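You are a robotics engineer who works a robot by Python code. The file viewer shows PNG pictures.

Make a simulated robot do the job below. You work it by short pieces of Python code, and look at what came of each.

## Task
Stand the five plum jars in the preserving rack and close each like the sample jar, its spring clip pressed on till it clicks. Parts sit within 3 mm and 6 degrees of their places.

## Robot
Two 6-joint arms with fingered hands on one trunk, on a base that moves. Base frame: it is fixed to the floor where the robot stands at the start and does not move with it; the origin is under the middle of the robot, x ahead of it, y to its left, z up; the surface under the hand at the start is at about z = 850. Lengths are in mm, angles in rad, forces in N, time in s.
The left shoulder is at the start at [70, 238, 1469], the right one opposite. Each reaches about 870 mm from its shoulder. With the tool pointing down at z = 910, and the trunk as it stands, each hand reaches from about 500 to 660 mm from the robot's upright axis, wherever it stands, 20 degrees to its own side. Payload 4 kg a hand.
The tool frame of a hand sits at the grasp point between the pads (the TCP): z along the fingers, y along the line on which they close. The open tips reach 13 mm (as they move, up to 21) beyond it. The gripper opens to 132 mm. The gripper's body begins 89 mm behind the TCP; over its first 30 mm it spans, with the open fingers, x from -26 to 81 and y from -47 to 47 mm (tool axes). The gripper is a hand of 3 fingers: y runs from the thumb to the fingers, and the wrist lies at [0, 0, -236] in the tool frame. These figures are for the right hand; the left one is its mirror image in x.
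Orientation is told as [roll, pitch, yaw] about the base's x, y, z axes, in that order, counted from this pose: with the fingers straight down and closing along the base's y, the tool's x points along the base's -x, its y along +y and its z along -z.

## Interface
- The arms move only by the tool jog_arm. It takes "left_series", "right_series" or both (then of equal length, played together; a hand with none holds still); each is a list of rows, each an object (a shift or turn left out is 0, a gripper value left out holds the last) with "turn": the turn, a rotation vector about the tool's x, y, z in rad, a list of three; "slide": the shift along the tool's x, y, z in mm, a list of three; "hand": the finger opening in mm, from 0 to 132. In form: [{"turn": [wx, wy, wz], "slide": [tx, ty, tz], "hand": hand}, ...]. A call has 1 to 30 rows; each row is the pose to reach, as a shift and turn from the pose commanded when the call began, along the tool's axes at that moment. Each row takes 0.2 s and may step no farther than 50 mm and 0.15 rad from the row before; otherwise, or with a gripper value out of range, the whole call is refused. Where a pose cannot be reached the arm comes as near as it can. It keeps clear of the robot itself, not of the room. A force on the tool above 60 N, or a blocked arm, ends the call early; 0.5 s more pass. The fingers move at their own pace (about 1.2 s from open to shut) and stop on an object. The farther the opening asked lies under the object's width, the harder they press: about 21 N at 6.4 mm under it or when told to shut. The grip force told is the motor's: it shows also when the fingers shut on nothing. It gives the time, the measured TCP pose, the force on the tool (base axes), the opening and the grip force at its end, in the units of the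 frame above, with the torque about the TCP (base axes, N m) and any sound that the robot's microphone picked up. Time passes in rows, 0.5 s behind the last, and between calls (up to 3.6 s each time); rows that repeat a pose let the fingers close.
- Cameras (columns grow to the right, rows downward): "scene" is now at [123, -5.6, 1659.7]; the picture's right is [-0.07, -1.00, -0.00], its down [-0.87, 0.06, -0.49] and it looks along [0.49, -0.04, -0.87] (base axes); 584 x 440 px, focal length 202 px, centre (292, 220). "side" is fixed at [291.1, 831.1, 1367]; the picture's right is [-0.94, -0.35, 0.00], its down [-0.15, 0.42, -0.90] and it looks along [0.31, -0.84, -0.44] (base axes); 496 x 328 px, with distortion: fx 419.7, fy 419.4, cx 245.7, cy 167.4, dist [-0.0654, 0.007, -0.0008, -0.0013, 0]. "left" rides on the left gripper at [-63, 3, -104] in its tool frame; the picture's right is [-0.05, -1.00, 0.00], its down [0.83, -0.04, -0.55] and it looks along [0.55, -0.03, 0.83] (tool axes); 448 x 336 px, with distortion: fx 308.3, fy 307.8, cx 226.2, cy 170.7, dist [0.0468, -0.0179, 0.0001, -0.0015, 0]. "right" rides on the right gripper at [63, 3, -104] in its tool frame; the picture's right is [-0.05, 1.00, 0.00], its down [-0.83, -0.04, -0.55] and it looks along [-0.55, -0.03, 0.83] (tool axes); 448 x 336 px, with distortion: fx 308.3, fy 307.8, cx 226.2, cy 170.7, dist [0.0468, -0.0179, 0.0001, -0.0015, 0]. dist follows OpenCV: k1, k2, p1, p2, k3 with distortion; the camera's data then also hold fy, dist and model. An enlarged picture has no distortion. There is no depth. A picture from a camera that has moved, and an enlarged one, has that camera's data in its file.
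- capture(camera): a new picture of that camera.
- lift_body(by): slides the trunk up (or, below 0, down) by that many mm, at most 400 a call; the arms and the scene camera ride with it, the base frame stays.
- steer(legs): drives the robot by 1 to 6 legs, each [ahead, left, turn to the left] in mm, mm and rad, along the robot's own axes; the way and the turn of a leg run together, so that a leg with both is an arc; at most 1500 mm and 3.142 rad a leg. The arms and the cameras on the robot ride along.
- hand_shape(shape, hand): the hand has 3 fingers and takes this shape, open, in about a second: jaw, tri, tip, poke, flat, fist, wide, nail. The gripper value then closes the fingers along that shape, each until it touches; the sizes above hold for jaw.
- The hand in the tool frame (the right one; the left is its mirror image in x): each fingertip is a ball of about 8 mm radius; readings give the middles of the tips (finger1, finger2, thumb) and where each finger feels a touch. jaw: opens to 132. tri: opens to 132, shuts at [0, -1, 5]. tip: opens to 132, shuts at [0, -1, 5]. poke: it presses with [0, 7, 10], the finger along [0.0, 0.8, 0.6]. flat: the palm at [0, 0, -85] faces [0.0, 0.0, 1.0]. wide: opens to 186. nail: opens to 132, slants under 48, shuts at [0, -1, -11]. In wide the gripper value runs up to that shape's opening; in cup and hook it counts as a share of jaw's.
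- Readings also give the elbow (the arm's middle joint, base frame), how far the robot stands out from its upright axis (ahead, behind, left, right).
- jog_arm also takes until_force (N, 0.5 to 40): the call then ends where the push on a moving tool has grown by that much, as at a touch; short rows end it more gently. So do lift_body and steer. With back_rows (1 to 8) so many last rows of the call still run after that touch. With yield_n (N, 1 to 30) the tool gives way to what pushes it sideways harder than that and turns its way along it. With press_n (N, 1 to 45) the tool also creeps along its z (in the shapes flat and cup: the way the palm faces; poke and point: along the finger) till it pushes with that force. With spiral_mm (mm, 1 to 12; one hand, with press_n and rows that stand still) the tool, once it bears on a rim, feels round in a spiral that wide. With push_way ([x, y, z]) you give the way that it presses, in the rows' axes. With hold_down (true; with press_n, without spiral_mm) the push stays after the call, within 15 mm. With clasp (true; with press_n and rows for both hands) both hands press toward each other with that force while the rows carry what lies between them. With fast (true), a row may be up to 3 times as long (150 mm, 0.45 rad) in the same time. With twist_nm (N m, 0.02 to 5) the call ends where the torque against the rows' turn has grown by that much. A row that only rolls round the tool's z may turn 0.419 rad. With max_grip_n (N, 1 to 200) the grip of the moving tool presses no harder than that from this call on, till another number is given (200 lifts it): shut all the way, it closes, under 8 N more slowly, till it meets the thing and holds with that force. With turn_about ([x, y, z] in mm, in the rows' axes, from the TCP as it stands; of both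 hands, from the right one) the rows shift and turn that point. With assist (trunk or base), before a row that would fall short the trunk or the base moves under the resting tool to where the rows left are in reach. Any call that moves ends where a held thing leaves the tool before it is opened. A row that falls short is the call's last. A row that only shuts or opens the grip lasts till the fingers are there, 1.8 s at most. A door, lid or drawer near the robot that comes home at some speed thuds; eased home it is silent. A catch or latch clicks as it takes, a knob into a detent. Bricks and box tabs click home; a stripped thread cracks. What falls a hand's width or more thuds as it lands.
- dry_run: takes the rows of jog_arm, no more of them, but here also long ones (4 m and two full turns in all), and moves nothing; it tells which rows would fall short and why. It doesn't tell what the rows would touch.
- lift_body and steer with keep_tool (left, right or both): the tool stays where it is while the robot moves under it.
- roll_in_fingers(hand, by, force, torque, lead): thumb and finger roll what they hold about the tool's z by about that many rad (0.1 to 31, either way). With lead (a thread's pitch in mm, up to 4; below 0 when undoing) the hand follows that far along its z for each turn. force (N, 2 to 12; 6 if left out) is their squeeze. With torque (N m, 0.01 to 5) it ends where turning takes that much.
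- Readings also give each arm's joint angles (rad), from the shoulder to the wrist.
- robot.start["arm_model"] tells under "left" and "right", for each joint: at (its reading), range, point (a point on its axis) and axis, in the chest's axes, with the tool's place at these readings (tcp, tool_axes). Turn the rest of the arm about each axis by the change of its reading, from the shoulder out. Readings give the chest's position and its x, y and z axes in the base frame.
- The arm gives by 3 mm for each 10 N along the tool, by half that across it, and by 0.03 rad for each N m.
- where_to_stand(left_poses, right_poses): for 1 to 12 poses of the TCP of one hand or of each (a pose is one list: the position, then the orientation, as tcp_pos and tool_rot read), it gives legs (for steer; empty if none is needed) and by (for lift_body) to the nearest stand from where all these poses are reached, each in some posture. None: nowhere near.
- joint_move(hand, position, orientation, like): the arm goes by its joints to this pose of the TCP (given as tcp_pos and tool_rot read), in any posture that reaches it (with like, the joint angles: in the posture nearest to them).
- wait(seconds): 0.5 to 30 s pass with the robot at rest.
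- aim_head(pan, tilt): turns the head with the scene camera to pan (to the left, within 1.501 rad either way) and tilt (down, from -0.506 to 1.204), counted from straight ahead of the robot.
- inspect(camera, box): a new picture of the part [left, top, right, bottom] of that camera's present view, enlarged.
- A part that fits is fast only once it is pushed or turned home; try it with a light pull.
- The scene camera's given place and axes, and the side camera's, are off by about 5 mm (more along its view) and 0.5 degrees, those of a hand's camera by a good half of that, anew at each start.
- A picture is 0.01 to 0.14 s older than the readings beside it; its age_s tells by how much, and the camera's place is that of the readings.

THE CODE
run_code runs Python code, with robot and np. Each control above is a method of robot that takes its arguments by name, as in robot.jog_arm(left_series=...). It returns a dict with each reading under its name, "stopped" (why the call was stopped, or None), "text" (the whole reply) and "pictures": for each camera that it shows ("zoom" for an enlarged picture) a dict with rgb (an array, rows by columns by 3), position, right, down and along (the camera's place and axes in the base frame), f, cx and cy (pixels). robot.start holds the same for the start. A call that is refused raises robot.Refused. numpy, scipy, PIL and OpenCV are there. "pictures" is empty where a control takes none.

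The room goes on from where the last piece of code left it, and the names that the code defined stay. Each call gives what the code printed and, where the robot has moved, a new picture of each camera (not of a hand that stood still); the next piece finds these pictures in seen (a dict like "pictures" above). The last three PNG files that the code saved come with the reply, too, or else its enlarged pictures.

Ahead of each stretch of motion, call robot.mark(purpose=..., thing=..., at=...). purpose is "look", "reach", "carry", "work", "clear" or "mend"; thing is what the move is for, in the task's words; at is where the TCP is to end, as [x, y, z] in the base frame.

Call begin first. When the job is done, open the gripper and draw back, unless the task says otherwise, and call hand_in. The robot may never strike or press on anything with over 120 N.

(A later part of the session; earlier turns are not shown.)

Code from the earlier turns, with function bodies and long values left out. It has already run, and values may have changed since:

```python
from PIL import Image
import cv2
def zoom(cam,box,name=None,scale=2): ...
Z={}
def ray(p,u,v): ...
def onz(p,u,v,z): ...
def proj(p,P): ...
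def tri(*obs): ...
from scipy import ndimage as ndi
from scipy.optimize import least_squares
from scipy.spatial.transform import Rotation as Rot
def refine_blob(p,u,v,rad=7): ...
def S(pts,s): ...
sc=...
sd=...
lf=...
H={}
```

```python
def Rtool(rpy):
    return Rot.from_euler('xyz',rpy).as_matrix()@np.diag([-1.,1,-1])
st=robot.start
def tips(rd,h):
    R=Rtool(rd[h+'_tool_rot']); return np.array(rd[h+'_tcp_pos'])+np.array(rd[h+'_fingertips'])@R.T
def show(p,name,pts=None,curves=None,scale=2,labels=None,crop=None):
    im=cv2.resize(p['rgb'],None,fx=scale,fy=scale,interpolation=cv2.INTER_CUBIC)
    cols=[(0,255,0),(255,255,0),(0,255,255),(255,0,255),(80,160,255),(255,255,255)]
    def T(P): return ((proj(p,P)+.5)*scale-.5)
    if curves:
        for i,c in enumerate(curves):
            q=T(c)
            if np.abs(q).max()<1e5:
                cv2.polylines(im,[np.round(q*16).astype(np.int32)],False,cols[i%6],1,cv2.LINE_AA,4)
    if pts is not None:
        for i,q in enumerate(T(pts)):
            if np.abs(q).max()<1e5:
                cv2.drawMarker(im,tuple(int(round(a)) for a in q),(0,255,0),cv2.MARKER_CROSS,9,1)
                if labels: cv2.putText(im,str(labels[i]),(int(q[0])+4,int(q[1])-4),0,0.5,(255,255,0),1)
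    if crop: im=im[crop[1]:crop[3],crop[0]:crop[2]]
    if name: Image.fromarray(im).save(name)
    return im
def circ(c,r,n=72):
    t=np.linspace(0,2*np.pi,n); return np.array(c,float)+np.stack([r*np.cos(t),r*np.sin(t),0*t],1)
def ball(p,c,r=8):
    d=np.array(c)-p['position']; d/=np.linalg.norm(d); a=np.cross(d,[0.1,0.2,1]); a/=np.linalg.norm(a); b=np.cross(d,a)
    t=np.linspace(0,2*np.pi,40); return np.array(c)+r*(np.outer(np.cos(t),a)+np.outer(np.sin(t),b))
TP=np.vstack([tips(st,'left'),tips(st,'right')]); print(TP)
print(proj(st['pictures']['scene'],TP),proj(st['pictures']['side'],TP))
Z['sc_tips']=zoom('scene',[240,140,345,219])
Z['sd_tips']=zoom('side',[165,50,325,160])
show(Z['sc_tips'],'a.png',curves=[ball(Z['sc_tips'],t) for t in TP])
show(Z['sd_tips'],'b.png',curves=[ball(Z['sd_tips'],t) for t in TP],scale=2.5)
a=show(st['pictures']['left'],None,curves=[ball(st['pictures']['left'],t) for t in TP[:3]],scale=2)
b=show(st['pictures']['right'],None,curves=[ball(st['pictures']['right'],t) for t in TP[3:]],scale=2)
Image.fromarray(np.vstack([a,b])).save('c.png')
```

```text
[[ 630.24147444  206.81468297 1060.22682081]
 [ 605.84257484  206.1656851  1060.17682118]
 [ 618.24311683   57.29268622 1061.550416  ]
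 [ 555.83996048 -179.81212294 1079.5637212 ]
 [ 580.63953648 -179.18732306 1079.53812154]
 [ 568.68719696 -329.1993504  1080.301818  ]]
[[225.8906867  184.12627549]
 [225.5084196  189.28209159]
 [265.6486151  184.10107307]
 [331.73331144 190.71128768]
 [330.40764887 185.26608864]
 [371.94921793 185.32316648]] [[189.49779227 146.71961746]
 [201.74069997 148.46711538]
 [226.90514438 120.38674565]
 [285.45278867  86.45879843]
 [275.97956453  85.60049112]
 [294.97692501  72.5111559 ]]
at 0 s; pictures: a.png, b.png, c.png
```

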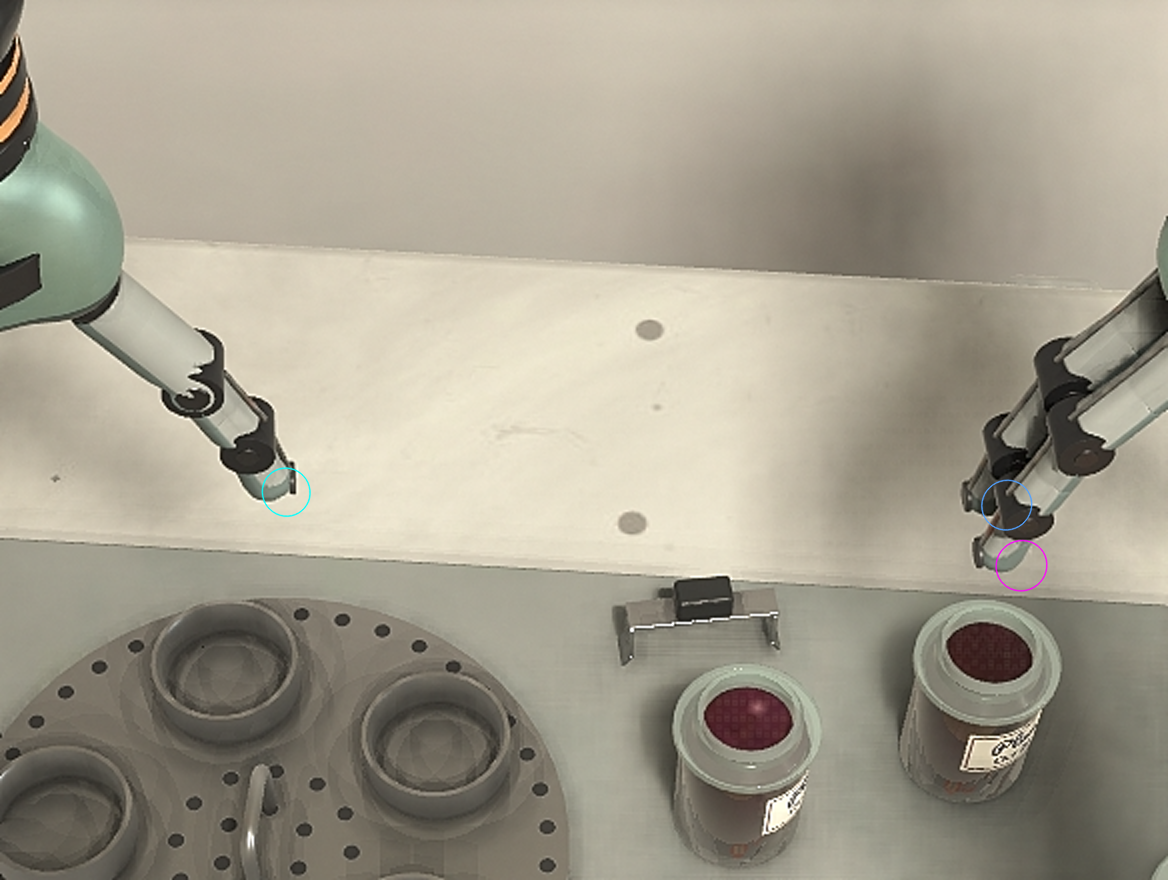

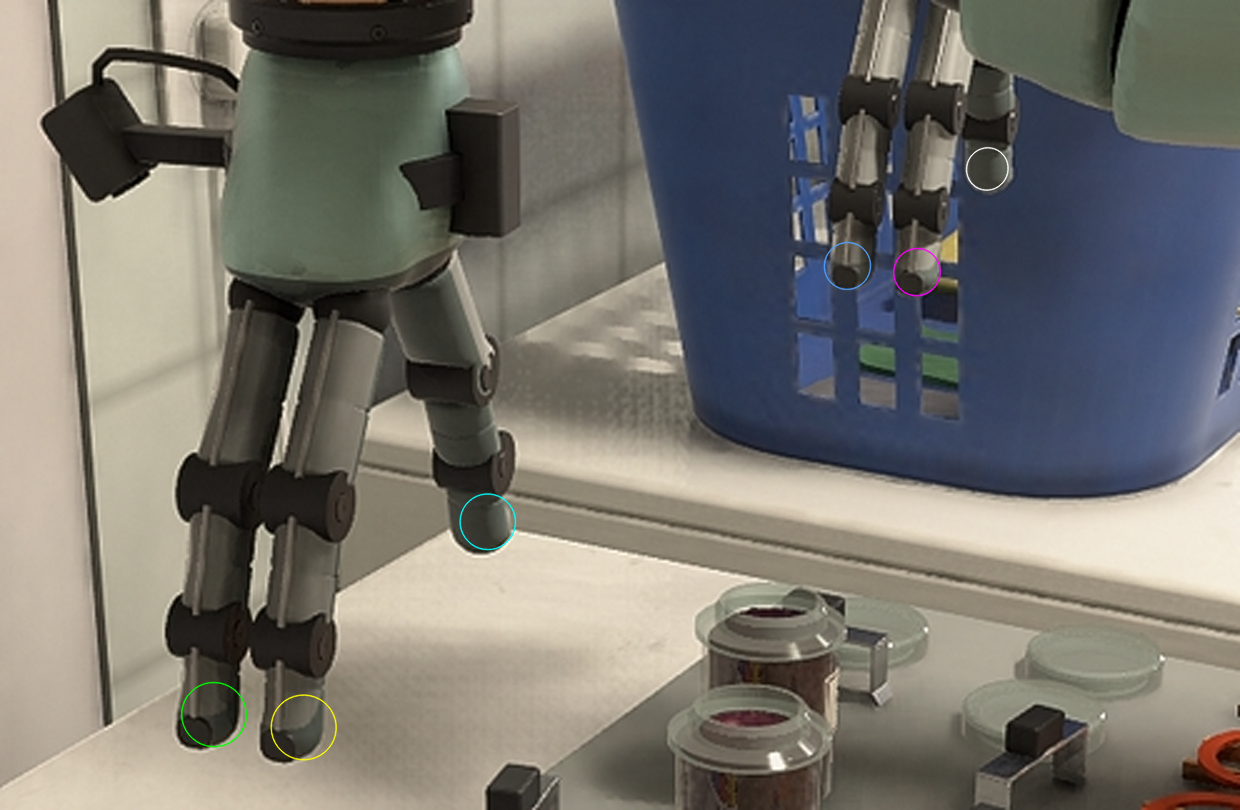

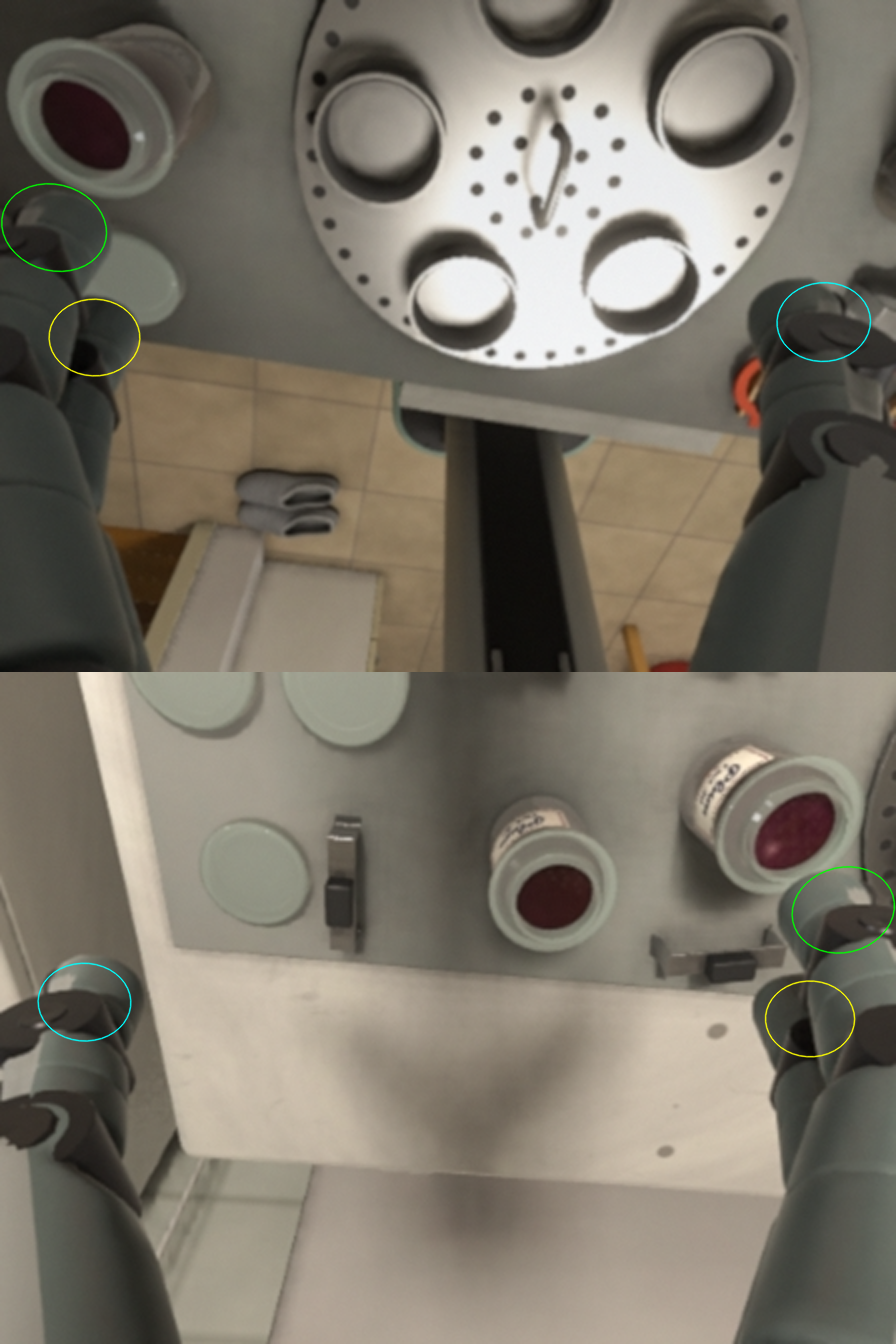

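```python
def crop(p,cu,cv_,hw=30,s=6,grid=True,hh=None,gain=None):
    hh=hh or hw
    x0=int(cu-hw);y0=int(cv_-hh)
    M=np.array([[s,0,(-x0+.5)*s-.5],[0,s,(-y0+.5)*s-.5]],float)
    im=cv2.warpAffine(p['rgb'],M,(2*hw*s,2*hh*s),flags=cv2.INTER_CUBIC)
    if gain:
        lo,hi=np.percentile(im,[1,99]); im=np.clip((im-lo)/(hi-lo)*255,0,255).astype(np.uint8)
    if grid:
        for u in range((x0//10+1)*10,x0+2*hw,10):
            X=int((u-x0+.5)*s); cv2.line(im,(X,0),(X,6),(255,255,0)); cv2.putText(im,str(u),(X-12,18),0,0.38,(255,255,0),1)
            for v in range((y0//10+1)*10,y0+2*hh,10):
                cv2.circle(im,(X,int((v-y0+.5)*s)),1,(0,255,255),-1)
        for v in range((y0//10+1)*10,y0+2*hh,10):
            Y=int((v-y0+.5)*s); cv2.line(im,(0,Y),(6,Y),(255,255,0)); cv2.putText(im,str(v),(8,Y+4),0,0.38,(255,255,0),1)
    return im
Z['sd_tipL']=zoom('side',[170,105,253,160])
Z['sd_tipR']=zoom('side',[250,55,333,110])
print(proj(Z['sd_tipL'],TP[:3]),proj(Z['sd_tipR'],TP[3:]))
q=proj(Z['sd_tipL'],TP[:3]); q2=proj(Z['sd_tipR'],TP[3:])
r1=np.hstack([crop(Z['sd_tipL'],*a,hw=34,s=6) for a in q])
r2=np.hstack([crop(Z['sd_tipR'],*a,hw=34,s=6) for a in q2])
r3=np.hstack([crop(Z['sc_tips'],*a,hw=34,s=6) for a in [(134,238),(500,273),(493,244)]])
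Image.fromarray(np.vstack([r1,r2,r3])).save('a.png')
```

```text
[[118.74892306 246.02467961]
 [190.89224212 256.34794299]
 [338.94416823  90.97058194]] [[211.31562996 186.34076986]
 [155.98172369 181.44610144]
 [267.30896154 104.24453156]]
at 0 s; pictures: a.png
```

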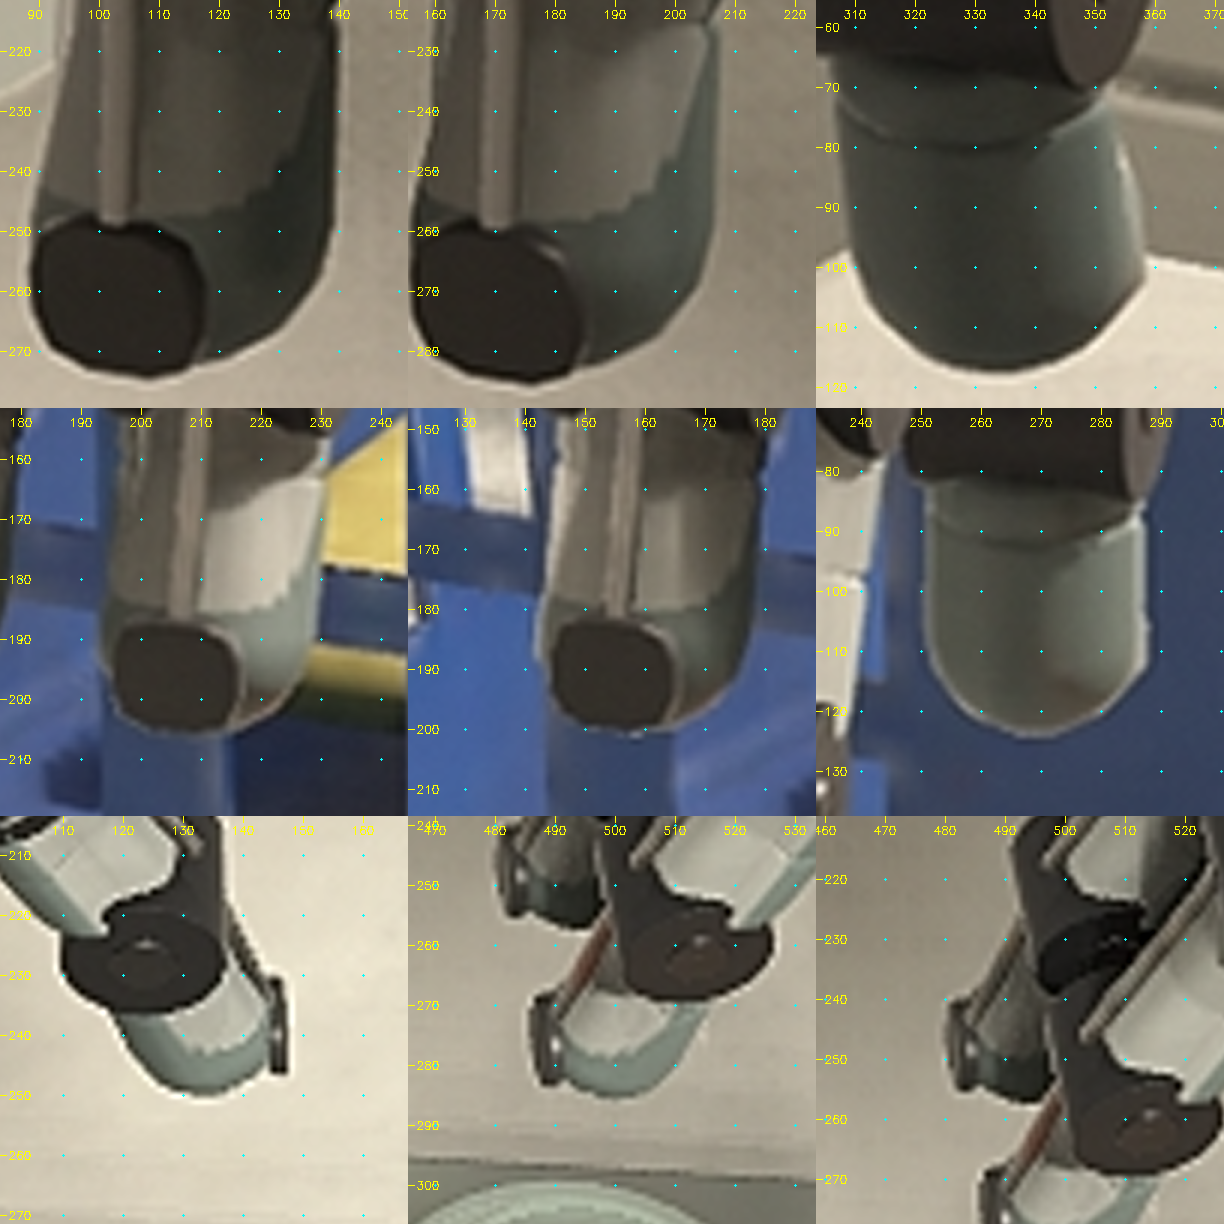

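```python
Z['L0']=st['pictures']['left'];Z['R0']=st['pictures']['right'];Z['S0']=st['pictures']['scene'];Z['D0']=st['pictures']['side']
CAM={'samp':'side','clipL':'side','rings':'side','sc_rack':'scene','sc_mid':'scene','sc_left':'scene','l_rack':'left','r_jars':'right','r_lids':'right','sd_rack':'side','sd_jars':'side','sd_left':'side','sc_tips':'scene','sd_tips':'side','sd_tipL':'side','sd_tipR':'side','L0':'left','R0':'right','S0':'scene','D0':'side'}
def corr(p,x):
    # x: rotation vector (cam axes), shift (cam axes)
    A=np.stack([p['right'],p['down'],p['along']],1).astype(float)
    U,_,Vt=np.linalg.svd(A); A=U@Vt
    q=dict(p); B=A@Rot.from_rotvec(x[:3]).as_matrix()
    q['right'],q['down'],q['along']=B.T; q['position']=np.array(p['position'])+A@x[3:6]
    return q
# polar coords of holes
for k,z in (('sc_rack',867),('sd_rack',867),('l_rack',867)):
    P=np.array([onz(Z[k],u,v,z) for u,v in H[k]])[:,:2]
    c=P.mean(0); o=np.linalg.norm(P-c,axis=1)>80
    f=least_squares(lambda x:np.linalg.norm(P[o]-x[:2],axis=1)-x[2],[*c,120])
    d=P-f.x[:2]
    print(k,[(int(round(np.linalg.norm(a))),round(float(np.degrees(np.arctan2(a[1],a[0]))),1)) for a in d])
```

```text
sc_rack [(117, -8.4), (117, -17.3), (116, -26.4), (116, -35.3), (116, -71.6), (116, -80.5), (116, -89.7), (116, -98.6), (116, -107.7), (116, -116.8), (116, -125.6), (117, -143.6), (117, -152.5), (117, -161.6), (117, -170.4), (117, -179.4), (117, 171.7), (116, 162.7), (116, 135.7), (116, 126.6), (116, 117.6), (116, 108.4), (116, 99.5), (115, 90.2), (117, 54.4), (117, 45.3), (117, 36.4), (117, 27.4), (36, 21.6), (36, -38.3), (36, -68.4), (36, -98.5), (36, -128.5), (36, -158.5), (36, 171.8), (36, 141.9), (36, 111.6), (36, 81.2), (36, 51.4), (18, -68.3), (18, -128.6), (18, 111.7), (18, 50.4)]
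sd_rack [(116, -45.0), (116, -35.9), (116, -26.9), (116, 17.8), (116, 26.9), (116, 35.9), (116, 81.1), (113, 89.0), (116, 99.1), (117, 108.0), (117, 117.0), (117, 126.0), (117, 134.9), (114, 144.5), (117, 161.6), (117, 170.6), (116, 179.4), (116, -171.5), (116, -162.6), (116, -153.5), (116, -144.5), (116, -89.9), (116, -99.1), (36, -68.8), (18, -68.6), (36, -8.7), (36, 21.1), (18, 51.0), (18, 111.0), (37, 111.0), (37, 140.7), (36, -160.2), (36, -129.4)]
l_rack [(114, 63.3), (114, 72.3), (114, 99.2), (114, 108.1), (114, 117.1), (114, 126.1), (114, 135.1), (114, -180.0), (114, -170.9), (114, -161.9), (114, -152.9), (114, -116.9), (114, -107.8), (114, -98.8), (114, -89.9), (114, -80.8), (35, 20.9), (35, -8.9), (35, -38.8), (36, -68.8), (35, -98.7), (35, -128.7), (35, -159.0), (35, 171.1), (35, 141.2), (36, 111.1), (35, 81.0), (36, 51.1), (17, 49.3), (18, 111.0), (17, -129.3), (18, -68.3)]
at 0 s; pictures: none, as the robot has not moved
```

```python
holeobs=[]
for k in H:
    P=np.array([onz(Z[k],u,v,867) for u,v in H[k]])[:,:2]
    c=P.mean(0); o=np.linalg.norm(P-c,axis=1)>80
    f=least_squares(lambda x:np.linalg.norm(P[o]-x[:2],axis=1)-x[2],[*c,120])
    for (u,v),a in zip(H[k],P-f.x[:2]):
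        r=np.linalg.norm(a); t=np.degrees(np.arctan2(a[1],a[0]))
        if r>80: ring,tt=0,round(t/9)*9
        elif r>27: ring,tt=1,round((t-21)/30)*30+21
        else: ring,tt=2,round((t-51)/60)*60+51
        holeobs.append((k,u,v,ring,np.radians(tt)))
def nomtips(rd,h):
    T=np.array([[12,74,5],[-12,74,5],[0,-75,4]],float)
    if h=='left': T[:,0]*=-1
    T=(T+np.array(rd[h+'_fingertips']))/2
    return np.array(rd[h+'_tcp_pos'])+T@Rtool(rd[h+'_tool_rot']).T
TP=np.vstack([nomtips(st,'left'),nomtips(st,'right')])
known=[('sd_tipL',114.4,248.5,TP[0]),('sd_tipL',181.7,258.5,TP[1]),('sd_tipL',333.2,94.5,TP[2]),
('sd_tipR',211.2,187.3,TP[3]),('sd_tipR',160,182.7,TP[4]),('sd_tipR',268.7,107,TP[5]),
('sc_tips',133,238,TP[2]),('sc_tips',500,273.2,TP[3]),('sc_tips',493.5,245.3,TP[4])]
def rb(k,u,v,s,rad): 
    u,v=S([(u,v)],s)[0]; a=refine_blob(Z[k],u,v,rad); print(k,np.round([u,v],1),np.round(a,1)); return (k,*a)
def sp(k,u,v,s): return (k,*S([(u,v)],s)[0])
free={'A':[rb('sc_tips',632,523,2,11),sp('sd_rack',269,26,2.3),rb('r_jars',677,789,2.5,15)],
'B':[rb('sc_tips',649,329,2,11),rb('R0',665,1151-672,2,7)],
'X':[sp('sc_tips',55,478,2),sp('sd_left',458,68,2.3),sp('clipL',519,140,2),sp('sc_left',1023,96,2)],
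'C':[rb('sc_left',944,37,2,11),sp('clipL',258,198,2)],
# clip c1 bridge corners
'c1a':[sp('sc_mid',299,183,2),sp('r_jars',559,600,2.5),sp('sd_jars',252,402,2.3)],
'c1b':[sp('sc_mid',137,200,2),sp('r_jars',845,578,2.5),sp('sd_jars',164,511,2.3)],
'c4a':[sp('sc_mid',762,318,2),sp('r_lids',683,409,2.5),sp('sd_jars',738,200,2.3)],
'c4b':[sp('sc_mid',796,319,2),sp('r_lids',613,405,2.5),sp('sd_jars',760,180,2.3)],
'c2a':[sp('sc_mid',256,549,2),sp('rings',158,386,2),sp('sd_jars',855,569,2.3)],
'c2b':[sp('sc_mid',433,581,2),sp('rings',286,291,2),sp('sd_jars',989,472,2.3)],
'c3a':[sp('sc_mid',511,528,2),sp('rings',245,227,2)],
'c3b':[sp('sc_mid',688,557,2),sp('rings',359,143,2)],
'matc':[sp('r_lids',235,679,2.5)],
}
free.pop('matc')
names=list(free); cams=['scene','side','left','right']
def unpack(x):
    C={c:x[6*i:6*i+6] for i,c in enumerate(cams)}
    rk=x[24:32]; pts={n:x[32+3*i:35+3*i] for i,n in enumerate(names)}
    return C,rk,pts
def res(x,verbose=False):
    C,rk,pts=unpack(x); PC={k:corr(Z[k],C[CAM[k]]) for k in CAM}; r=[]
    for k,u,v,ring,t in holeobs:
        tt=t+rk[6 if ring==0 else 7]
        P=[rk[0]+rk[3+ring]*np.cos(tt),rk[1]+rk[3+ring]*np.sin(tt),rk[2]]
        r+=list((proj(PC[k],P)[0]-[u,v])/0.7)
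    for k,u,v,P in known:
        e=proj(PC[k],P)[0]-[u,v]; mm=np.linalg.norm(P-PC[k]['position'])/PC[k]['f']
        r+=list(e*mm/0.7)
        if verbose: print('tip',k,(e*mm).round(2))
    for n in names:
        for k,u,v in free[n]:
            e=proj(PC[k],pts[n])[0]-[u,v]; r+=list(e/1.0)
            if verbose: print(n,k,e.round(2),pts[n].round(1))
    zc=np.mean([pts[n][2] for n in 'ABXC'])
    for n in 'ABXC': r.append((pts[n][2]-zc)/0.2)
    zc=np.mean([pts[n][2] for n in names if n[0]=='c'])
    for n in names:
        if n[0]=='c': r.append((pts[n][2]-zc)/0.3)
    for c in cams:
        s=1 if c in('scene','side') else 0.6
        r+=list(C[c][:3]/(0.007*s))+list(C[c][3:]/(np.array([4,4,7])*s))
    return np.array(r)
x0=np.r_[np.zeros(24),587,85,866,116,36,18,0,0,np.concatenate([tri(*[(Z[k],u,v) for k,u,v in free[n]])[0] for n in names])]
f=least_squares(res,x0,loss='soft_l1',x_scale=np.r_[np.tile([.01]*3+[5]*3,4),[5]*6,.01,.01,[5]*(3*len(names))])
CC,rk,pts=unpack(f.x); res(f.x,True)
for c in cams: print(c,np.degrees(CC[c][:3]).round(2),CC[c][3:].round(1))
print(rk.round(3), np.median(np.abs(f.fun[:2*len(holeobs)]))*.7)
cov=np.linalg.inv(f.jac.T@f.jac); print(np.sqrt(np.diag(cov))[24:35].round(2))
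```

```text
sc_tips [315.8 261.2] [315.6 261.1]
r_jars [270.5 315.3] [270.4 315.5]
sc_tips [324.2 164.2] [324.4 164.5]
R0 [332.2 239.2] [332.3 239.3]
sc_left [471.8  18.2] [471.8  18.3]
tip sd_tipL [-0.58 -0.18]
tip sd_tipL [0.68 0.11]
tip sd_tipL [ 0.72 -0.63]
tip sd_tipR [-0.03  0.55]
tip sd_tipR [-1.46  0.2 ]
tip sd_tipR [ 0.13 -0.51]
tip sc_tips [-0.09 -0.03]
tip sc_tips [0.15 0.78]
tip sc_tips [-0.03 -0.51]
A sc_tips [-0.39  0.03] [753.  -83.9 851.2]
A sd_rack [0.19 0.36] [753.  -83.9 851.2]
A r_jars [-0.35  0.18] [753.  -83.9 851.2]
B sc_tips [-0.05  0.1 ] [ 867.1 -102.8  851.2]
B R0 [-0.09  0.16] [ 867.1 -102.8  851.2]
X sc_tips [-0.06  0.22] [798.  175.9 851.2]
X sd_left [-0.06 -0.18] [798.  175.9 851.2]
X clipL [-0.03 -0.2 ] [798.  175.9 851.2]
X sc_left [-0.18  0.1 ] [798.  175.9 851.2]
C sc_left [0.03 0.22] [832.4 210.3 851.2]
C clipL [-0.07 -0.07] [832.4 210.3 851.2]
c1a sc_mid [0.2  0.08] [ 672.  -137.4  887.5]
c1a r_jars [0.09 0.18] [ 672.  -137.4  887.5]
c1a sd_jars [0.06 0.18] [ 672.  -137.4  887.5]
c1b sc_mid [ 0.99 -0.47] [669.2 -74.5 887.5]
c1b r_jars [ 0.33 -0.38] [669.2 -74.5 887.5]
c1b sd_jars [-0.24  0.22] [669.2 -74.5 887.5]
c4a sc_mid [-0.85 -0.72] [ 597.9 -303.4  887.5]
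c4a r_lids [-0.21  0.13] [ 597.9 -303.4  887.5]
c4a sd_jars [ 0.93 -0.13] [ 597.9 -303.4  887.5]
c4b sc_mid [ 0.51 -0.63] [ 596.2 -317.1  887.6]
c4b r_lids [ 0.15 -0.09] [ 596.2 -317.1  887.6]
c4b sd_jars [0.12 0.88] [ 596.2 -317.1  887.6]
c2a sc_mid [-0.07  2.02] [ 512.7 -102.4  887.5]
c2a rings [-0.35 -1.66] [ 512.7 -102.4  887.5]
c2a sd_jars [-0.14  0.45] [ 512.7 -102.4  887.5]
c2b sc_mid [-0.49  0.54] [ 496.5 -163.4  887.4]
c2b rings [-0.23 -1.05] [ 496.5 -163.4  887.4]
c2b sd_jars [ 0.11 -0.16] [ 496.5 -163.4  887.4]
c3a sc_mid [0.2  1.12] [ 514.8 -194.9  887.6]
c3a rings [-0.56 -0.05] [ 514.8 -194.9  887.6]
c3b sc_mid [0.36 0.18] [ 499.2 -256.2  887.6]
c3b rings [-0.25  0.57] [ 499.2 -256.2  887.6]
scene [-0.44  0.42  0.12] [ 0.5 -0.4 -2.2]
side [-0.04 -0.06 -0.3 ] [ 2.7 -1.8  4.1]
left [-0.07  0.11 -0.04] [ 1.7  0.6 -5.8]
right [-0.06  0.03  0.01] [ 0.5  0.6 -5.4]
[5.86785e+02 8.16670e+01 8.68282e+02 1.15608e+02 3.59340e+01 1.77940e+01
 4.00000e-03 4.00000e-03] 0.09631392206492251
[0.54 0.66 0.64 0.28 0.12 0.17 0.   0.   0.94 0.99 0.86]
at 0 s; pictures: none, as the robot has not moved
```

```python
def PCk(k): return corr(Z[k],CC[CAM[k]])
PC={k:PCk(k) for k in CAM}
def fit_pts(obs,x0,fix={}):
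    # obs: list of (pic,[(u,v)..]); horizontal circle x,y,z,r
    idx=[i for i in range(4) if i not in fix]
    def full(y):
        x=np.array(x0,float); x[idx]=y
        for i,v in fix.items(): x[i]=v
        return x
    def r(y):
        x=full(y); out=[]
        for p,uv in obs:
            c=proj(p,circ(x[:3],x[3],721))
            for a in uv:
                d=np.linalg.norm(c-a,axis=1); i=d.argmin(); t=c[(i+1)%720]-c[(i-1)%720]; t/=np.linalg.norm(t)
                out.append((a[0]-c[i,0])*t[1]-(a[1]-c[i,1])*t[0])
        return np.array(out)
    f=least_squares(r,np.array(x0,float)[idx],loss='soft_l1',diff_step=1e-5)
    return full(f.x),f.fun.std()
def edge_pts(p,x,w=3,sign=0,chan=None,n=90,arc=None,sig=0.8):
    im=p['rgb'].astype(float)
    g=im.mean(2) if chan is None else im@np.array(chan,float)
    g=ndi.gaussian_filter(g,sig)
    t=np.linspace(0,2*np.pi,n,endpoint=False) if arc is None else np.radians(np.linspace(arc[0],arc[1],n))
    def P(t,r): return proj(p,np.array(x[:3])+np.stack([r*np.cos(t),r*np.sin(t),0*t],1))
    c=P(t,x[3]); tg=P(t+.01,x[3])-c; nn=np.stack([tg[:,1],-tg[:,0]],1); nn/=np.linalg.norm(nn,axis=1)[:,None]
    nn*=np.sign(((P(t,x[3]+.1)-c)*nn).sum(1))[:,None]
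    s=np.arange(-w-.25,w+.26,.25); out=[]; mags=[]
    for a,m in zip(c,nn):
        q=a+s[:,None]*m
        if q.min()<1 or q[:,0].max()>g.shape[1]-2 or q[:,1].max()>g.shape[0]-2: continue
        v=ndi.map_coordinates(g,[q[:,1],q[:,0]],order=1); d=np.gradient(ndi.gaussian_filter1d(v,1.5))
        d=np.abs(d) if sign==0 else d*sign
        i=d.argmax()
        if 0<i<len(s)-1: out.append(q[i]); mags.append(d[i])
    out=np.array(out); mags=np.array(mags)
    return out[mags>0.3*np.median(mags)] if len(out) else out
def fit_edge(ps,x0,fix={},ws=(4,2.5,1.5),**kw):
    x=np.array(x0,float)
    for w in ws:
        obs=[(p,edge_pts(p,x,w,**kw)) for p in ps]
        x,e=fit_pts(obs,x,fix)
    return x,e
# cups
cs=[[(365,170),(445,243),(365,300),(284,238)],[(592,246),(673,312),(592,378),(511,312)],[(565,463),(650,540),(565,612),(480,540)],[(299,518),(385,595),(299,668),(211,595)],[(183,326),(265,392),(183,464),(98,405)]]
cd=[[(262,196),(381,250),(262,313),(143,262)],[(545,80),(657,133),(545,186),(433,135)],[(862,162),(979,218),(862,276),(746,218)],[(803,349),(932,418),(803,488),(677,418)],[(398,374),(528,440),(398,513),(268,445)]]
CUP=[]
for a,b in zip(cs,cd):
    X,_=tri((PC['sc_rack'],*np.mean(S(a,2),0)),(PC['sd_rack'],*np.mean(S(b,2.3),0)))
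    x,e=fit_pts([(PC['sc_rack'],np.array(S(a,2))),(PC['sd_rack'],np.array(S(b,2.3)))],[*X,29])
    CUP.append(x); d=x[:2]-rk[:2]; print(x.round(1),round(e,2),np.linalg.norm(d).round(1),np.degrees(np.arctan2(d[1],d[0])).round(1))
for k,n in (('sc_rack','a'),('sd_rack','b'),('l_rack','c')):
    show(PC[k],n+'.png',curves=[circ(x[:3],x[3]) for x in CUP],scale=2.4)
```

```text
[667.3  93.9 886.   30.4] 0.86 81.5 8.7
[624.2   8.8 886.7  30.2] 0.47 81.9 -62.8
[529.5  23.  886.8  30.2] 0.28 82.0 -134.3
[514.  118.  886.9  30.2] 0.6 81.4 153.4
[599.6 161.7 886.7  30.3] 0.55 81.1 80.9
at 0 s; pictures: a.png, b.png, c.png
```

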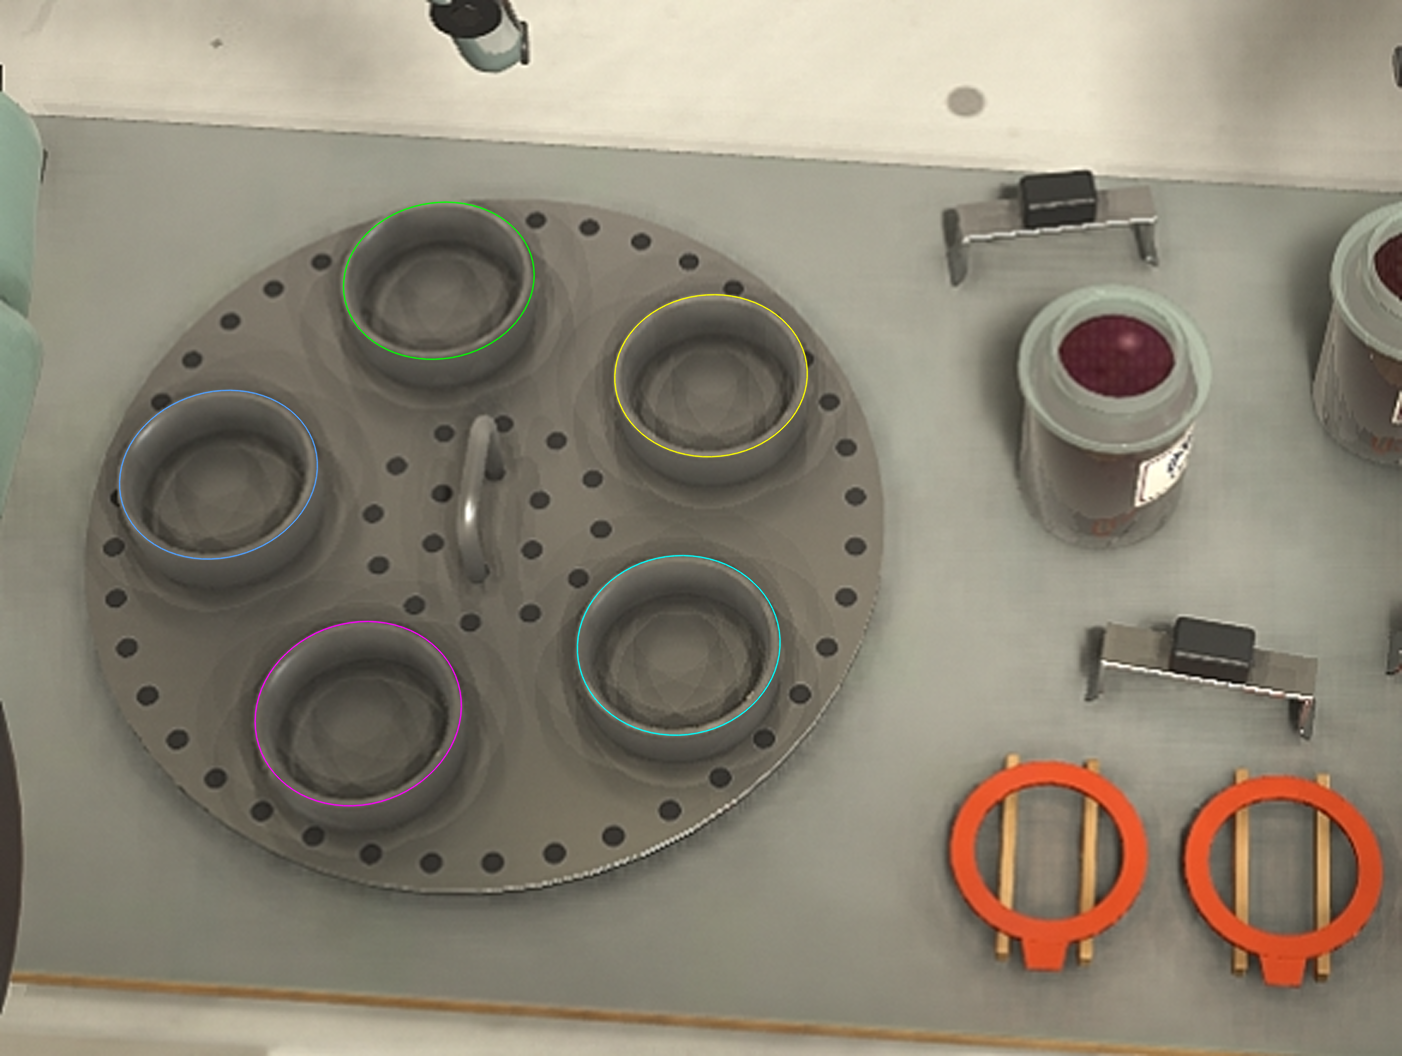

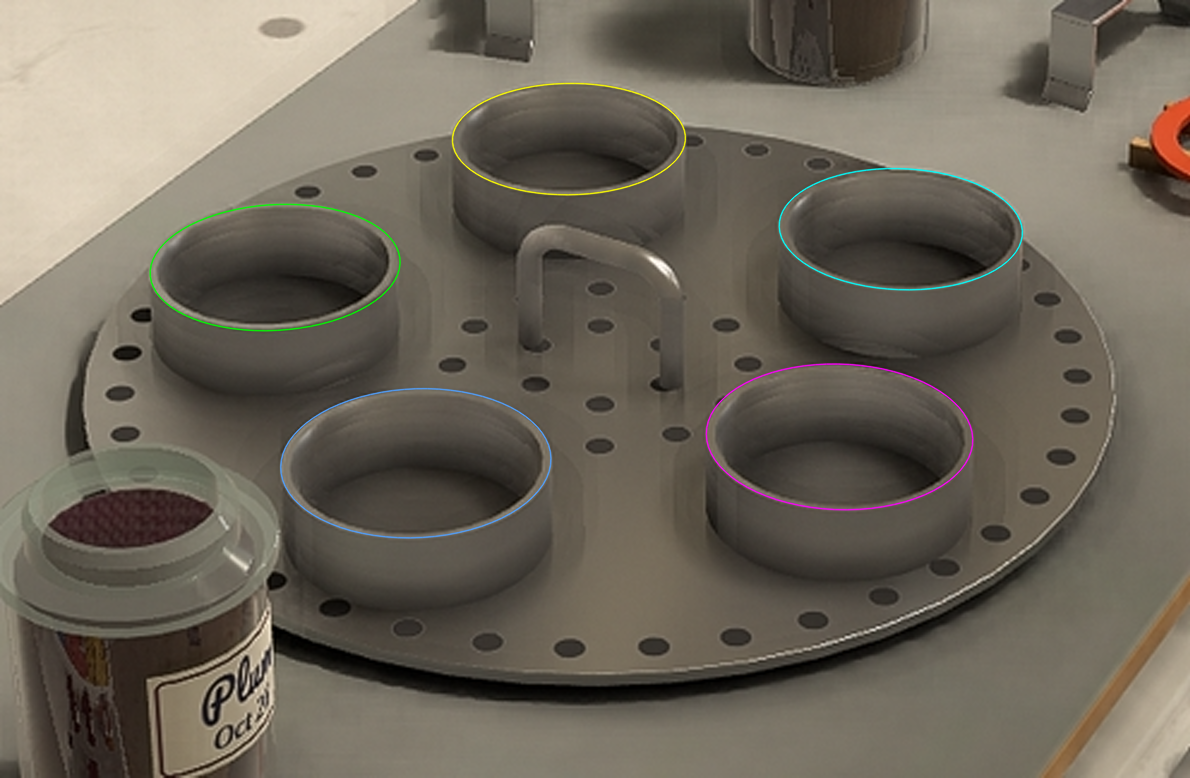

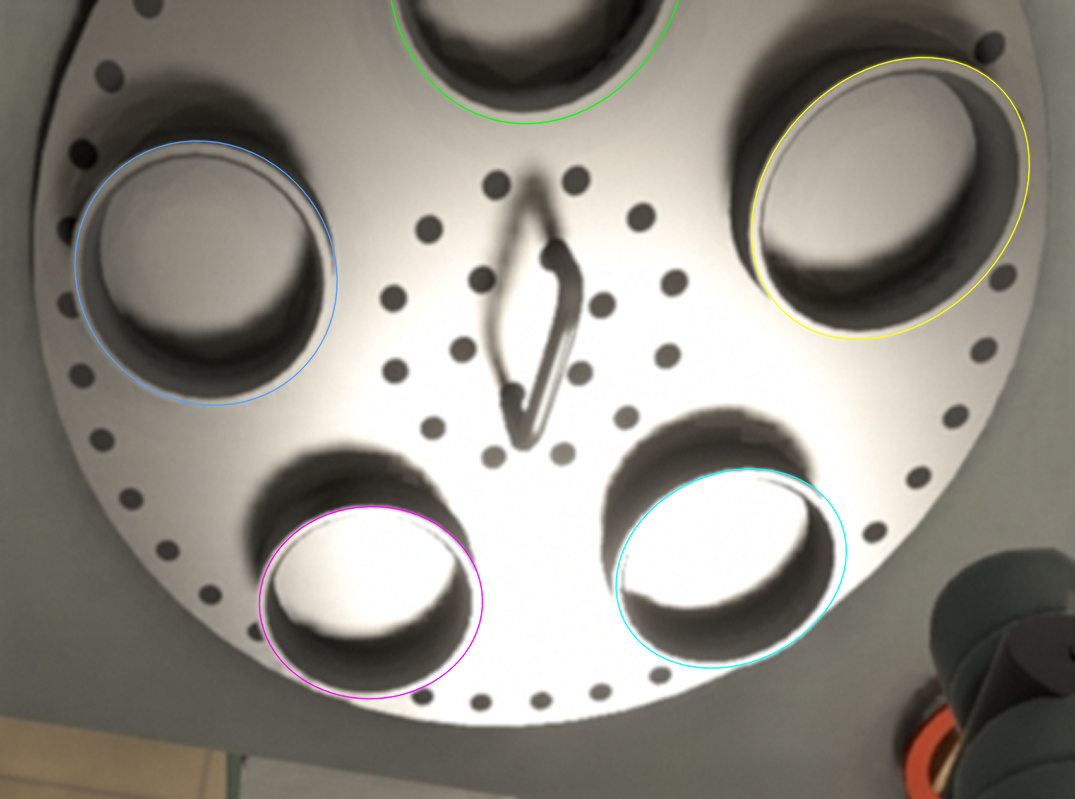

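```python
def zc(cam,P,key,hw=None):
    # 6x zoom centred at the 3D point P
    p0=corr(robot.capture(camera=cam)['pictures'][cam],CC[cam])
    u,v=proj(p0,P)[0]; Hh,Ww=p0['rgb'].shape[:2]
    hw=hw or Ww/12; hh=hw*Hh/Ww
    u=np.clip(u,hw,Ww-hw); v=np.clip(v,hh,Hh-hh)
    Z[key]=zoom(cam,[float(u-hw),float(v-hh),float(u+hw),float(v+hh)]); CAM[key]=cam; PC[key]=PCk(key)
    return PC[key]
# flange of J1,J2
J1,e=fit_pts([(PC['sc_mid'],np.array(S([(187,303),(347,308),(267,375),(215,252),(320,255)],2))),(PC['r_jars'],np.array(S([(668,335),(1031,240),(900,113),(820,449),(760,160)],2.5))),(PC['sd_jars'],np.array(S([(419,330),(671,330),(545,390)],2.3)))],[590,-110,925,28]);print(J1,e)
J2,e=fit_pts([(PC['sc_mid'],np.array(S([(446,232),(606,240),(526,303)],2))),(PC['r_jars'],np.array(S([(112,440),(429,430),(275,287),(262,590)],2.5))),(PC['sd_jars'],np.array(S([(461,168),(693,168),(577,219)],2.3)))],[610,-210,925,28]);print(J2,e)
p=zc('side',[J1[0],J1[1],905],'sd_J1')
Image.fromarray(crop(p,248,162,hw=110,hh=130,s=4,gain=1)).save('a.png')
p=zc('side',[490,380,905],'sd_S',50)
Image.fromarray(crop(p,248,162,hw=160,hh=160,s=4,gain=1)).save('b.png')
```

```text
[ 590.34808063 -112.28688103  928.73008526   29.30036575] 1.0238451491397165
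[ 614.21303087 -210.02428436  927.93960185   29.12681509] 0.5887516967327466
at 0 s; pictures: a.png, b.png
```

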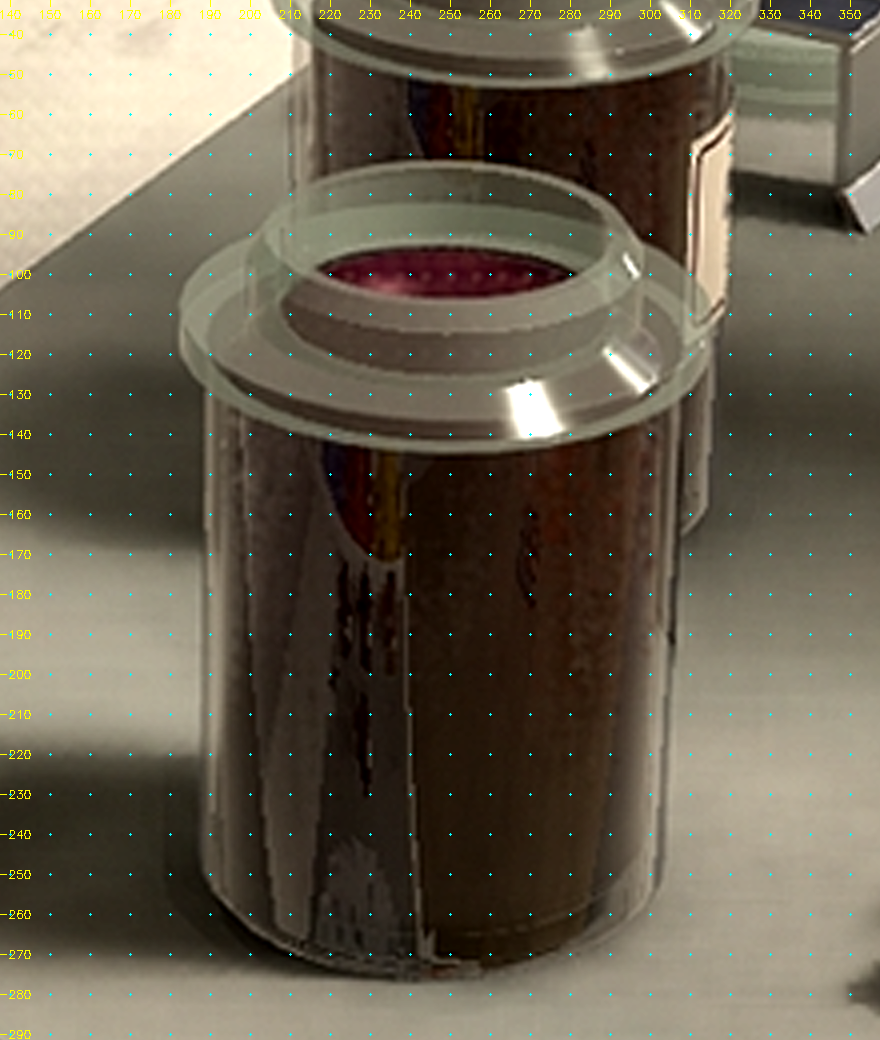

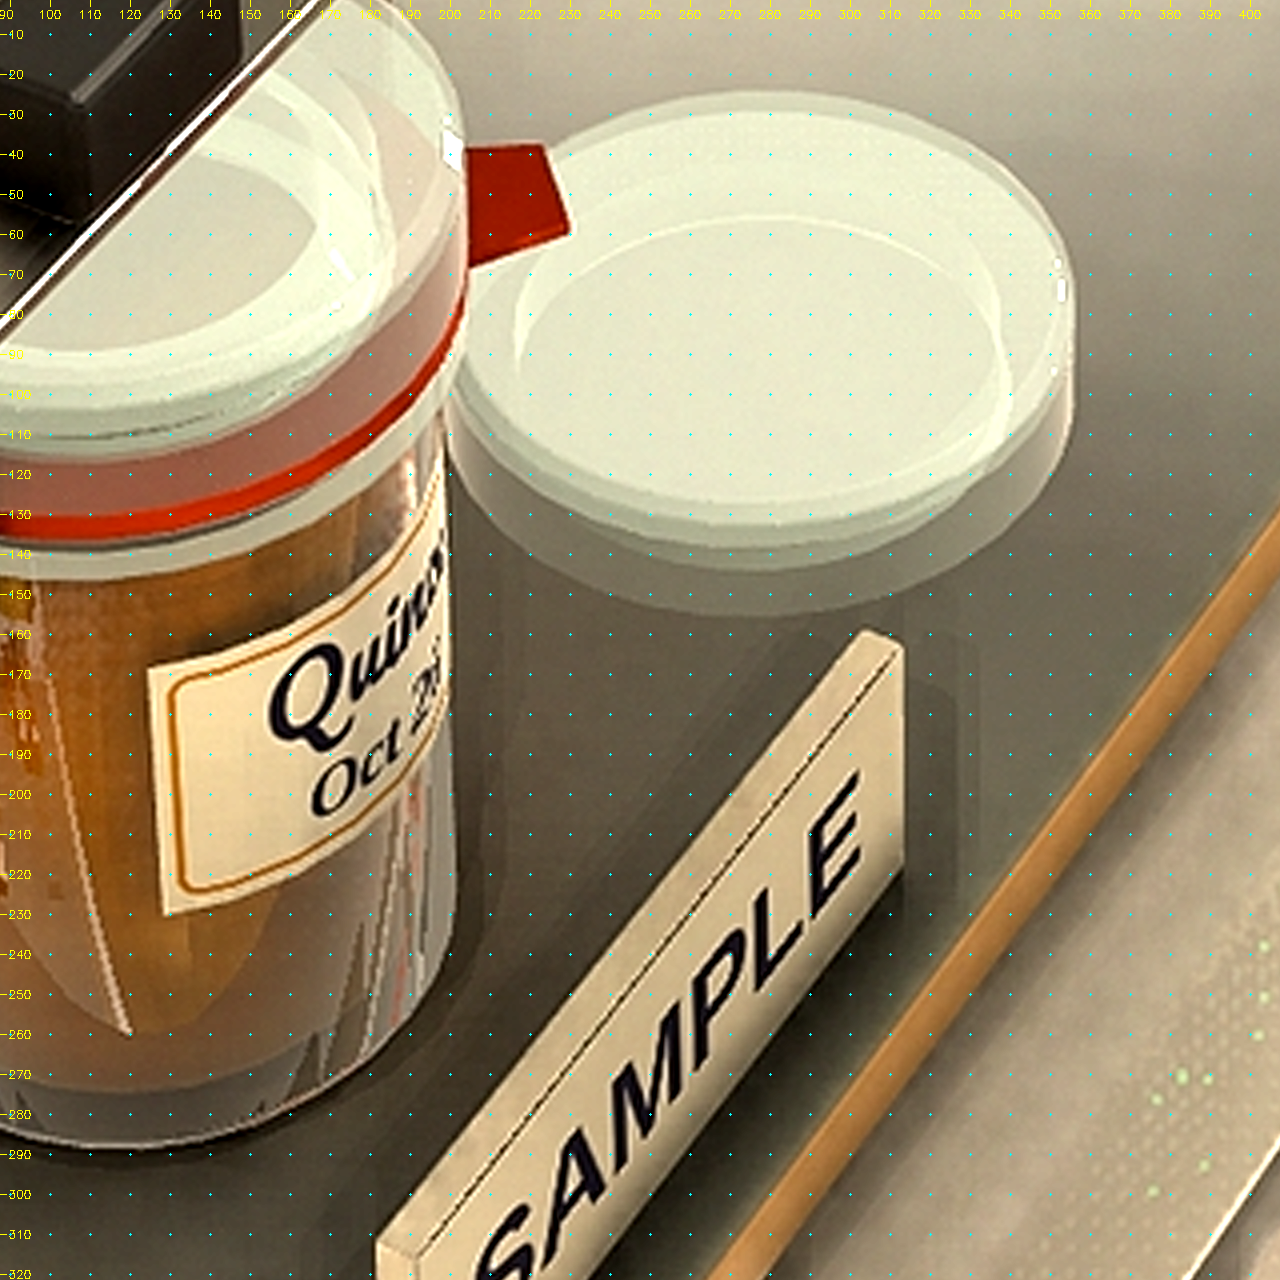

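```python
def prof(p,c,ul,ur,vb,vt=None):
    def r(x):
        q=proj(p,circ([c[0],c[1],x[0]],x[1],361)); o=[(q[:,0].max()-q[:,0].min())-(ur-ul),q[:,1].max()-vb]
        if vt is not None: o.append(q[:,1].min()-vt)
        return o
    f=least_squares(r,[900,25],diff_step=1e-5); q=proj(p,circ([c[0],c[1],f.x[0]],f.x[1],361))
    return f.x.round(1),np.round(f.fun,1),round((q[:,0].max()+q[:,0].min()-ul-ur)/2,1)
p=PC['sd_J1']
print('neck top',prof(p,J1,207,290,106,71.5))
print('neck chamfer',prof(p,J1,199,298,115))
print('neck base',prof(p,J1,199,298,126))
print('flange top',prof(p,J1,182,315,138.5))
print('flange bot',prof(p,J1,182,315,144.5))
print('body bot',prof(p,J1,187,303,276))
# rings
RING=[]
for (u,v) in [(212,708),(407,722),(603,734),(801,747)]:
    RING.append(onz(PC['sc_mid'],u/2,v/2,871))
RING.append(RING[3]+RING[3]-RING[2])
red=[1,-0.5,-0.5]
RG=[]
for i,c in enumerate(RING):
    ps=[PC['rings']]+([PC['sc_mid']] if i<4 else [])
    xi,e=fit_edge(ps,[*c,22],ws=(7,4,2),sign=1,chan=red,fix={} if i<4 else {2:RG[0][1][2]})
    xo,e2=fit_edge(ps,[*xi[:3],29],ws=(4,2),sign=-1,chan=red,fix={} if i<4 else {2:RG[0][0][2]})
    RG.append((xo,xi)); print(xo.round(1),xi.round(1),round(e,2),round(e2,2))
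show(PC['rings'],'a.png',curves=[circ(x[:3],x[3]) for a in RG for x in a],scale=2.4)
show(PC['sc_mid'],'b.png',curves=[circ(x[:3],x[3]) for a in RG for x in a],scale=2.4)
```

```text
neck top (array([940.1,  17.9]), array([ 0.3, -0.7,  0.7]), np.float64(0.9))
neck chamfer (array([937.2,  21.4]), array([ 0., -0.]), np.float64(0.8))
neck base (array([932.1,  21.4]), array([ 0., -0.]), np.float64(0.5))
flange top (array([929.6,  28.8]), array([ 0., -0.]), np.float64(0.4))
flange bot (array([926.8,  28.8]), array([ 0., -0.]), np.float64(0.3))
body bot (array([862.3,  25.8]), array([ 0., -0.]), np.float64(0.6))
[461.1 -81.9 871.4  28.9] [461.  -81.9 871.3  21.8] 0.34 0.37
[ 451.1 -149.8  871.4   28.9] [ 451.  -149.8  871.4   21.8] 0.35 0.33
[ 441.1 -217.8  871.4   29. ] [ 441.1 -217.8  871.4   21.8] 0.31 0.36
[ 431.1 -285.7  871.4   28.9] [ 431.  -285.7  871.5   21.8] 0.38 0.4
[ 421.5 -354.   871.4   28.9] [ 421.2 -354.   871.3   21.6] 0.49 0.4
at 0 s; pictures: a.png, b.png
```

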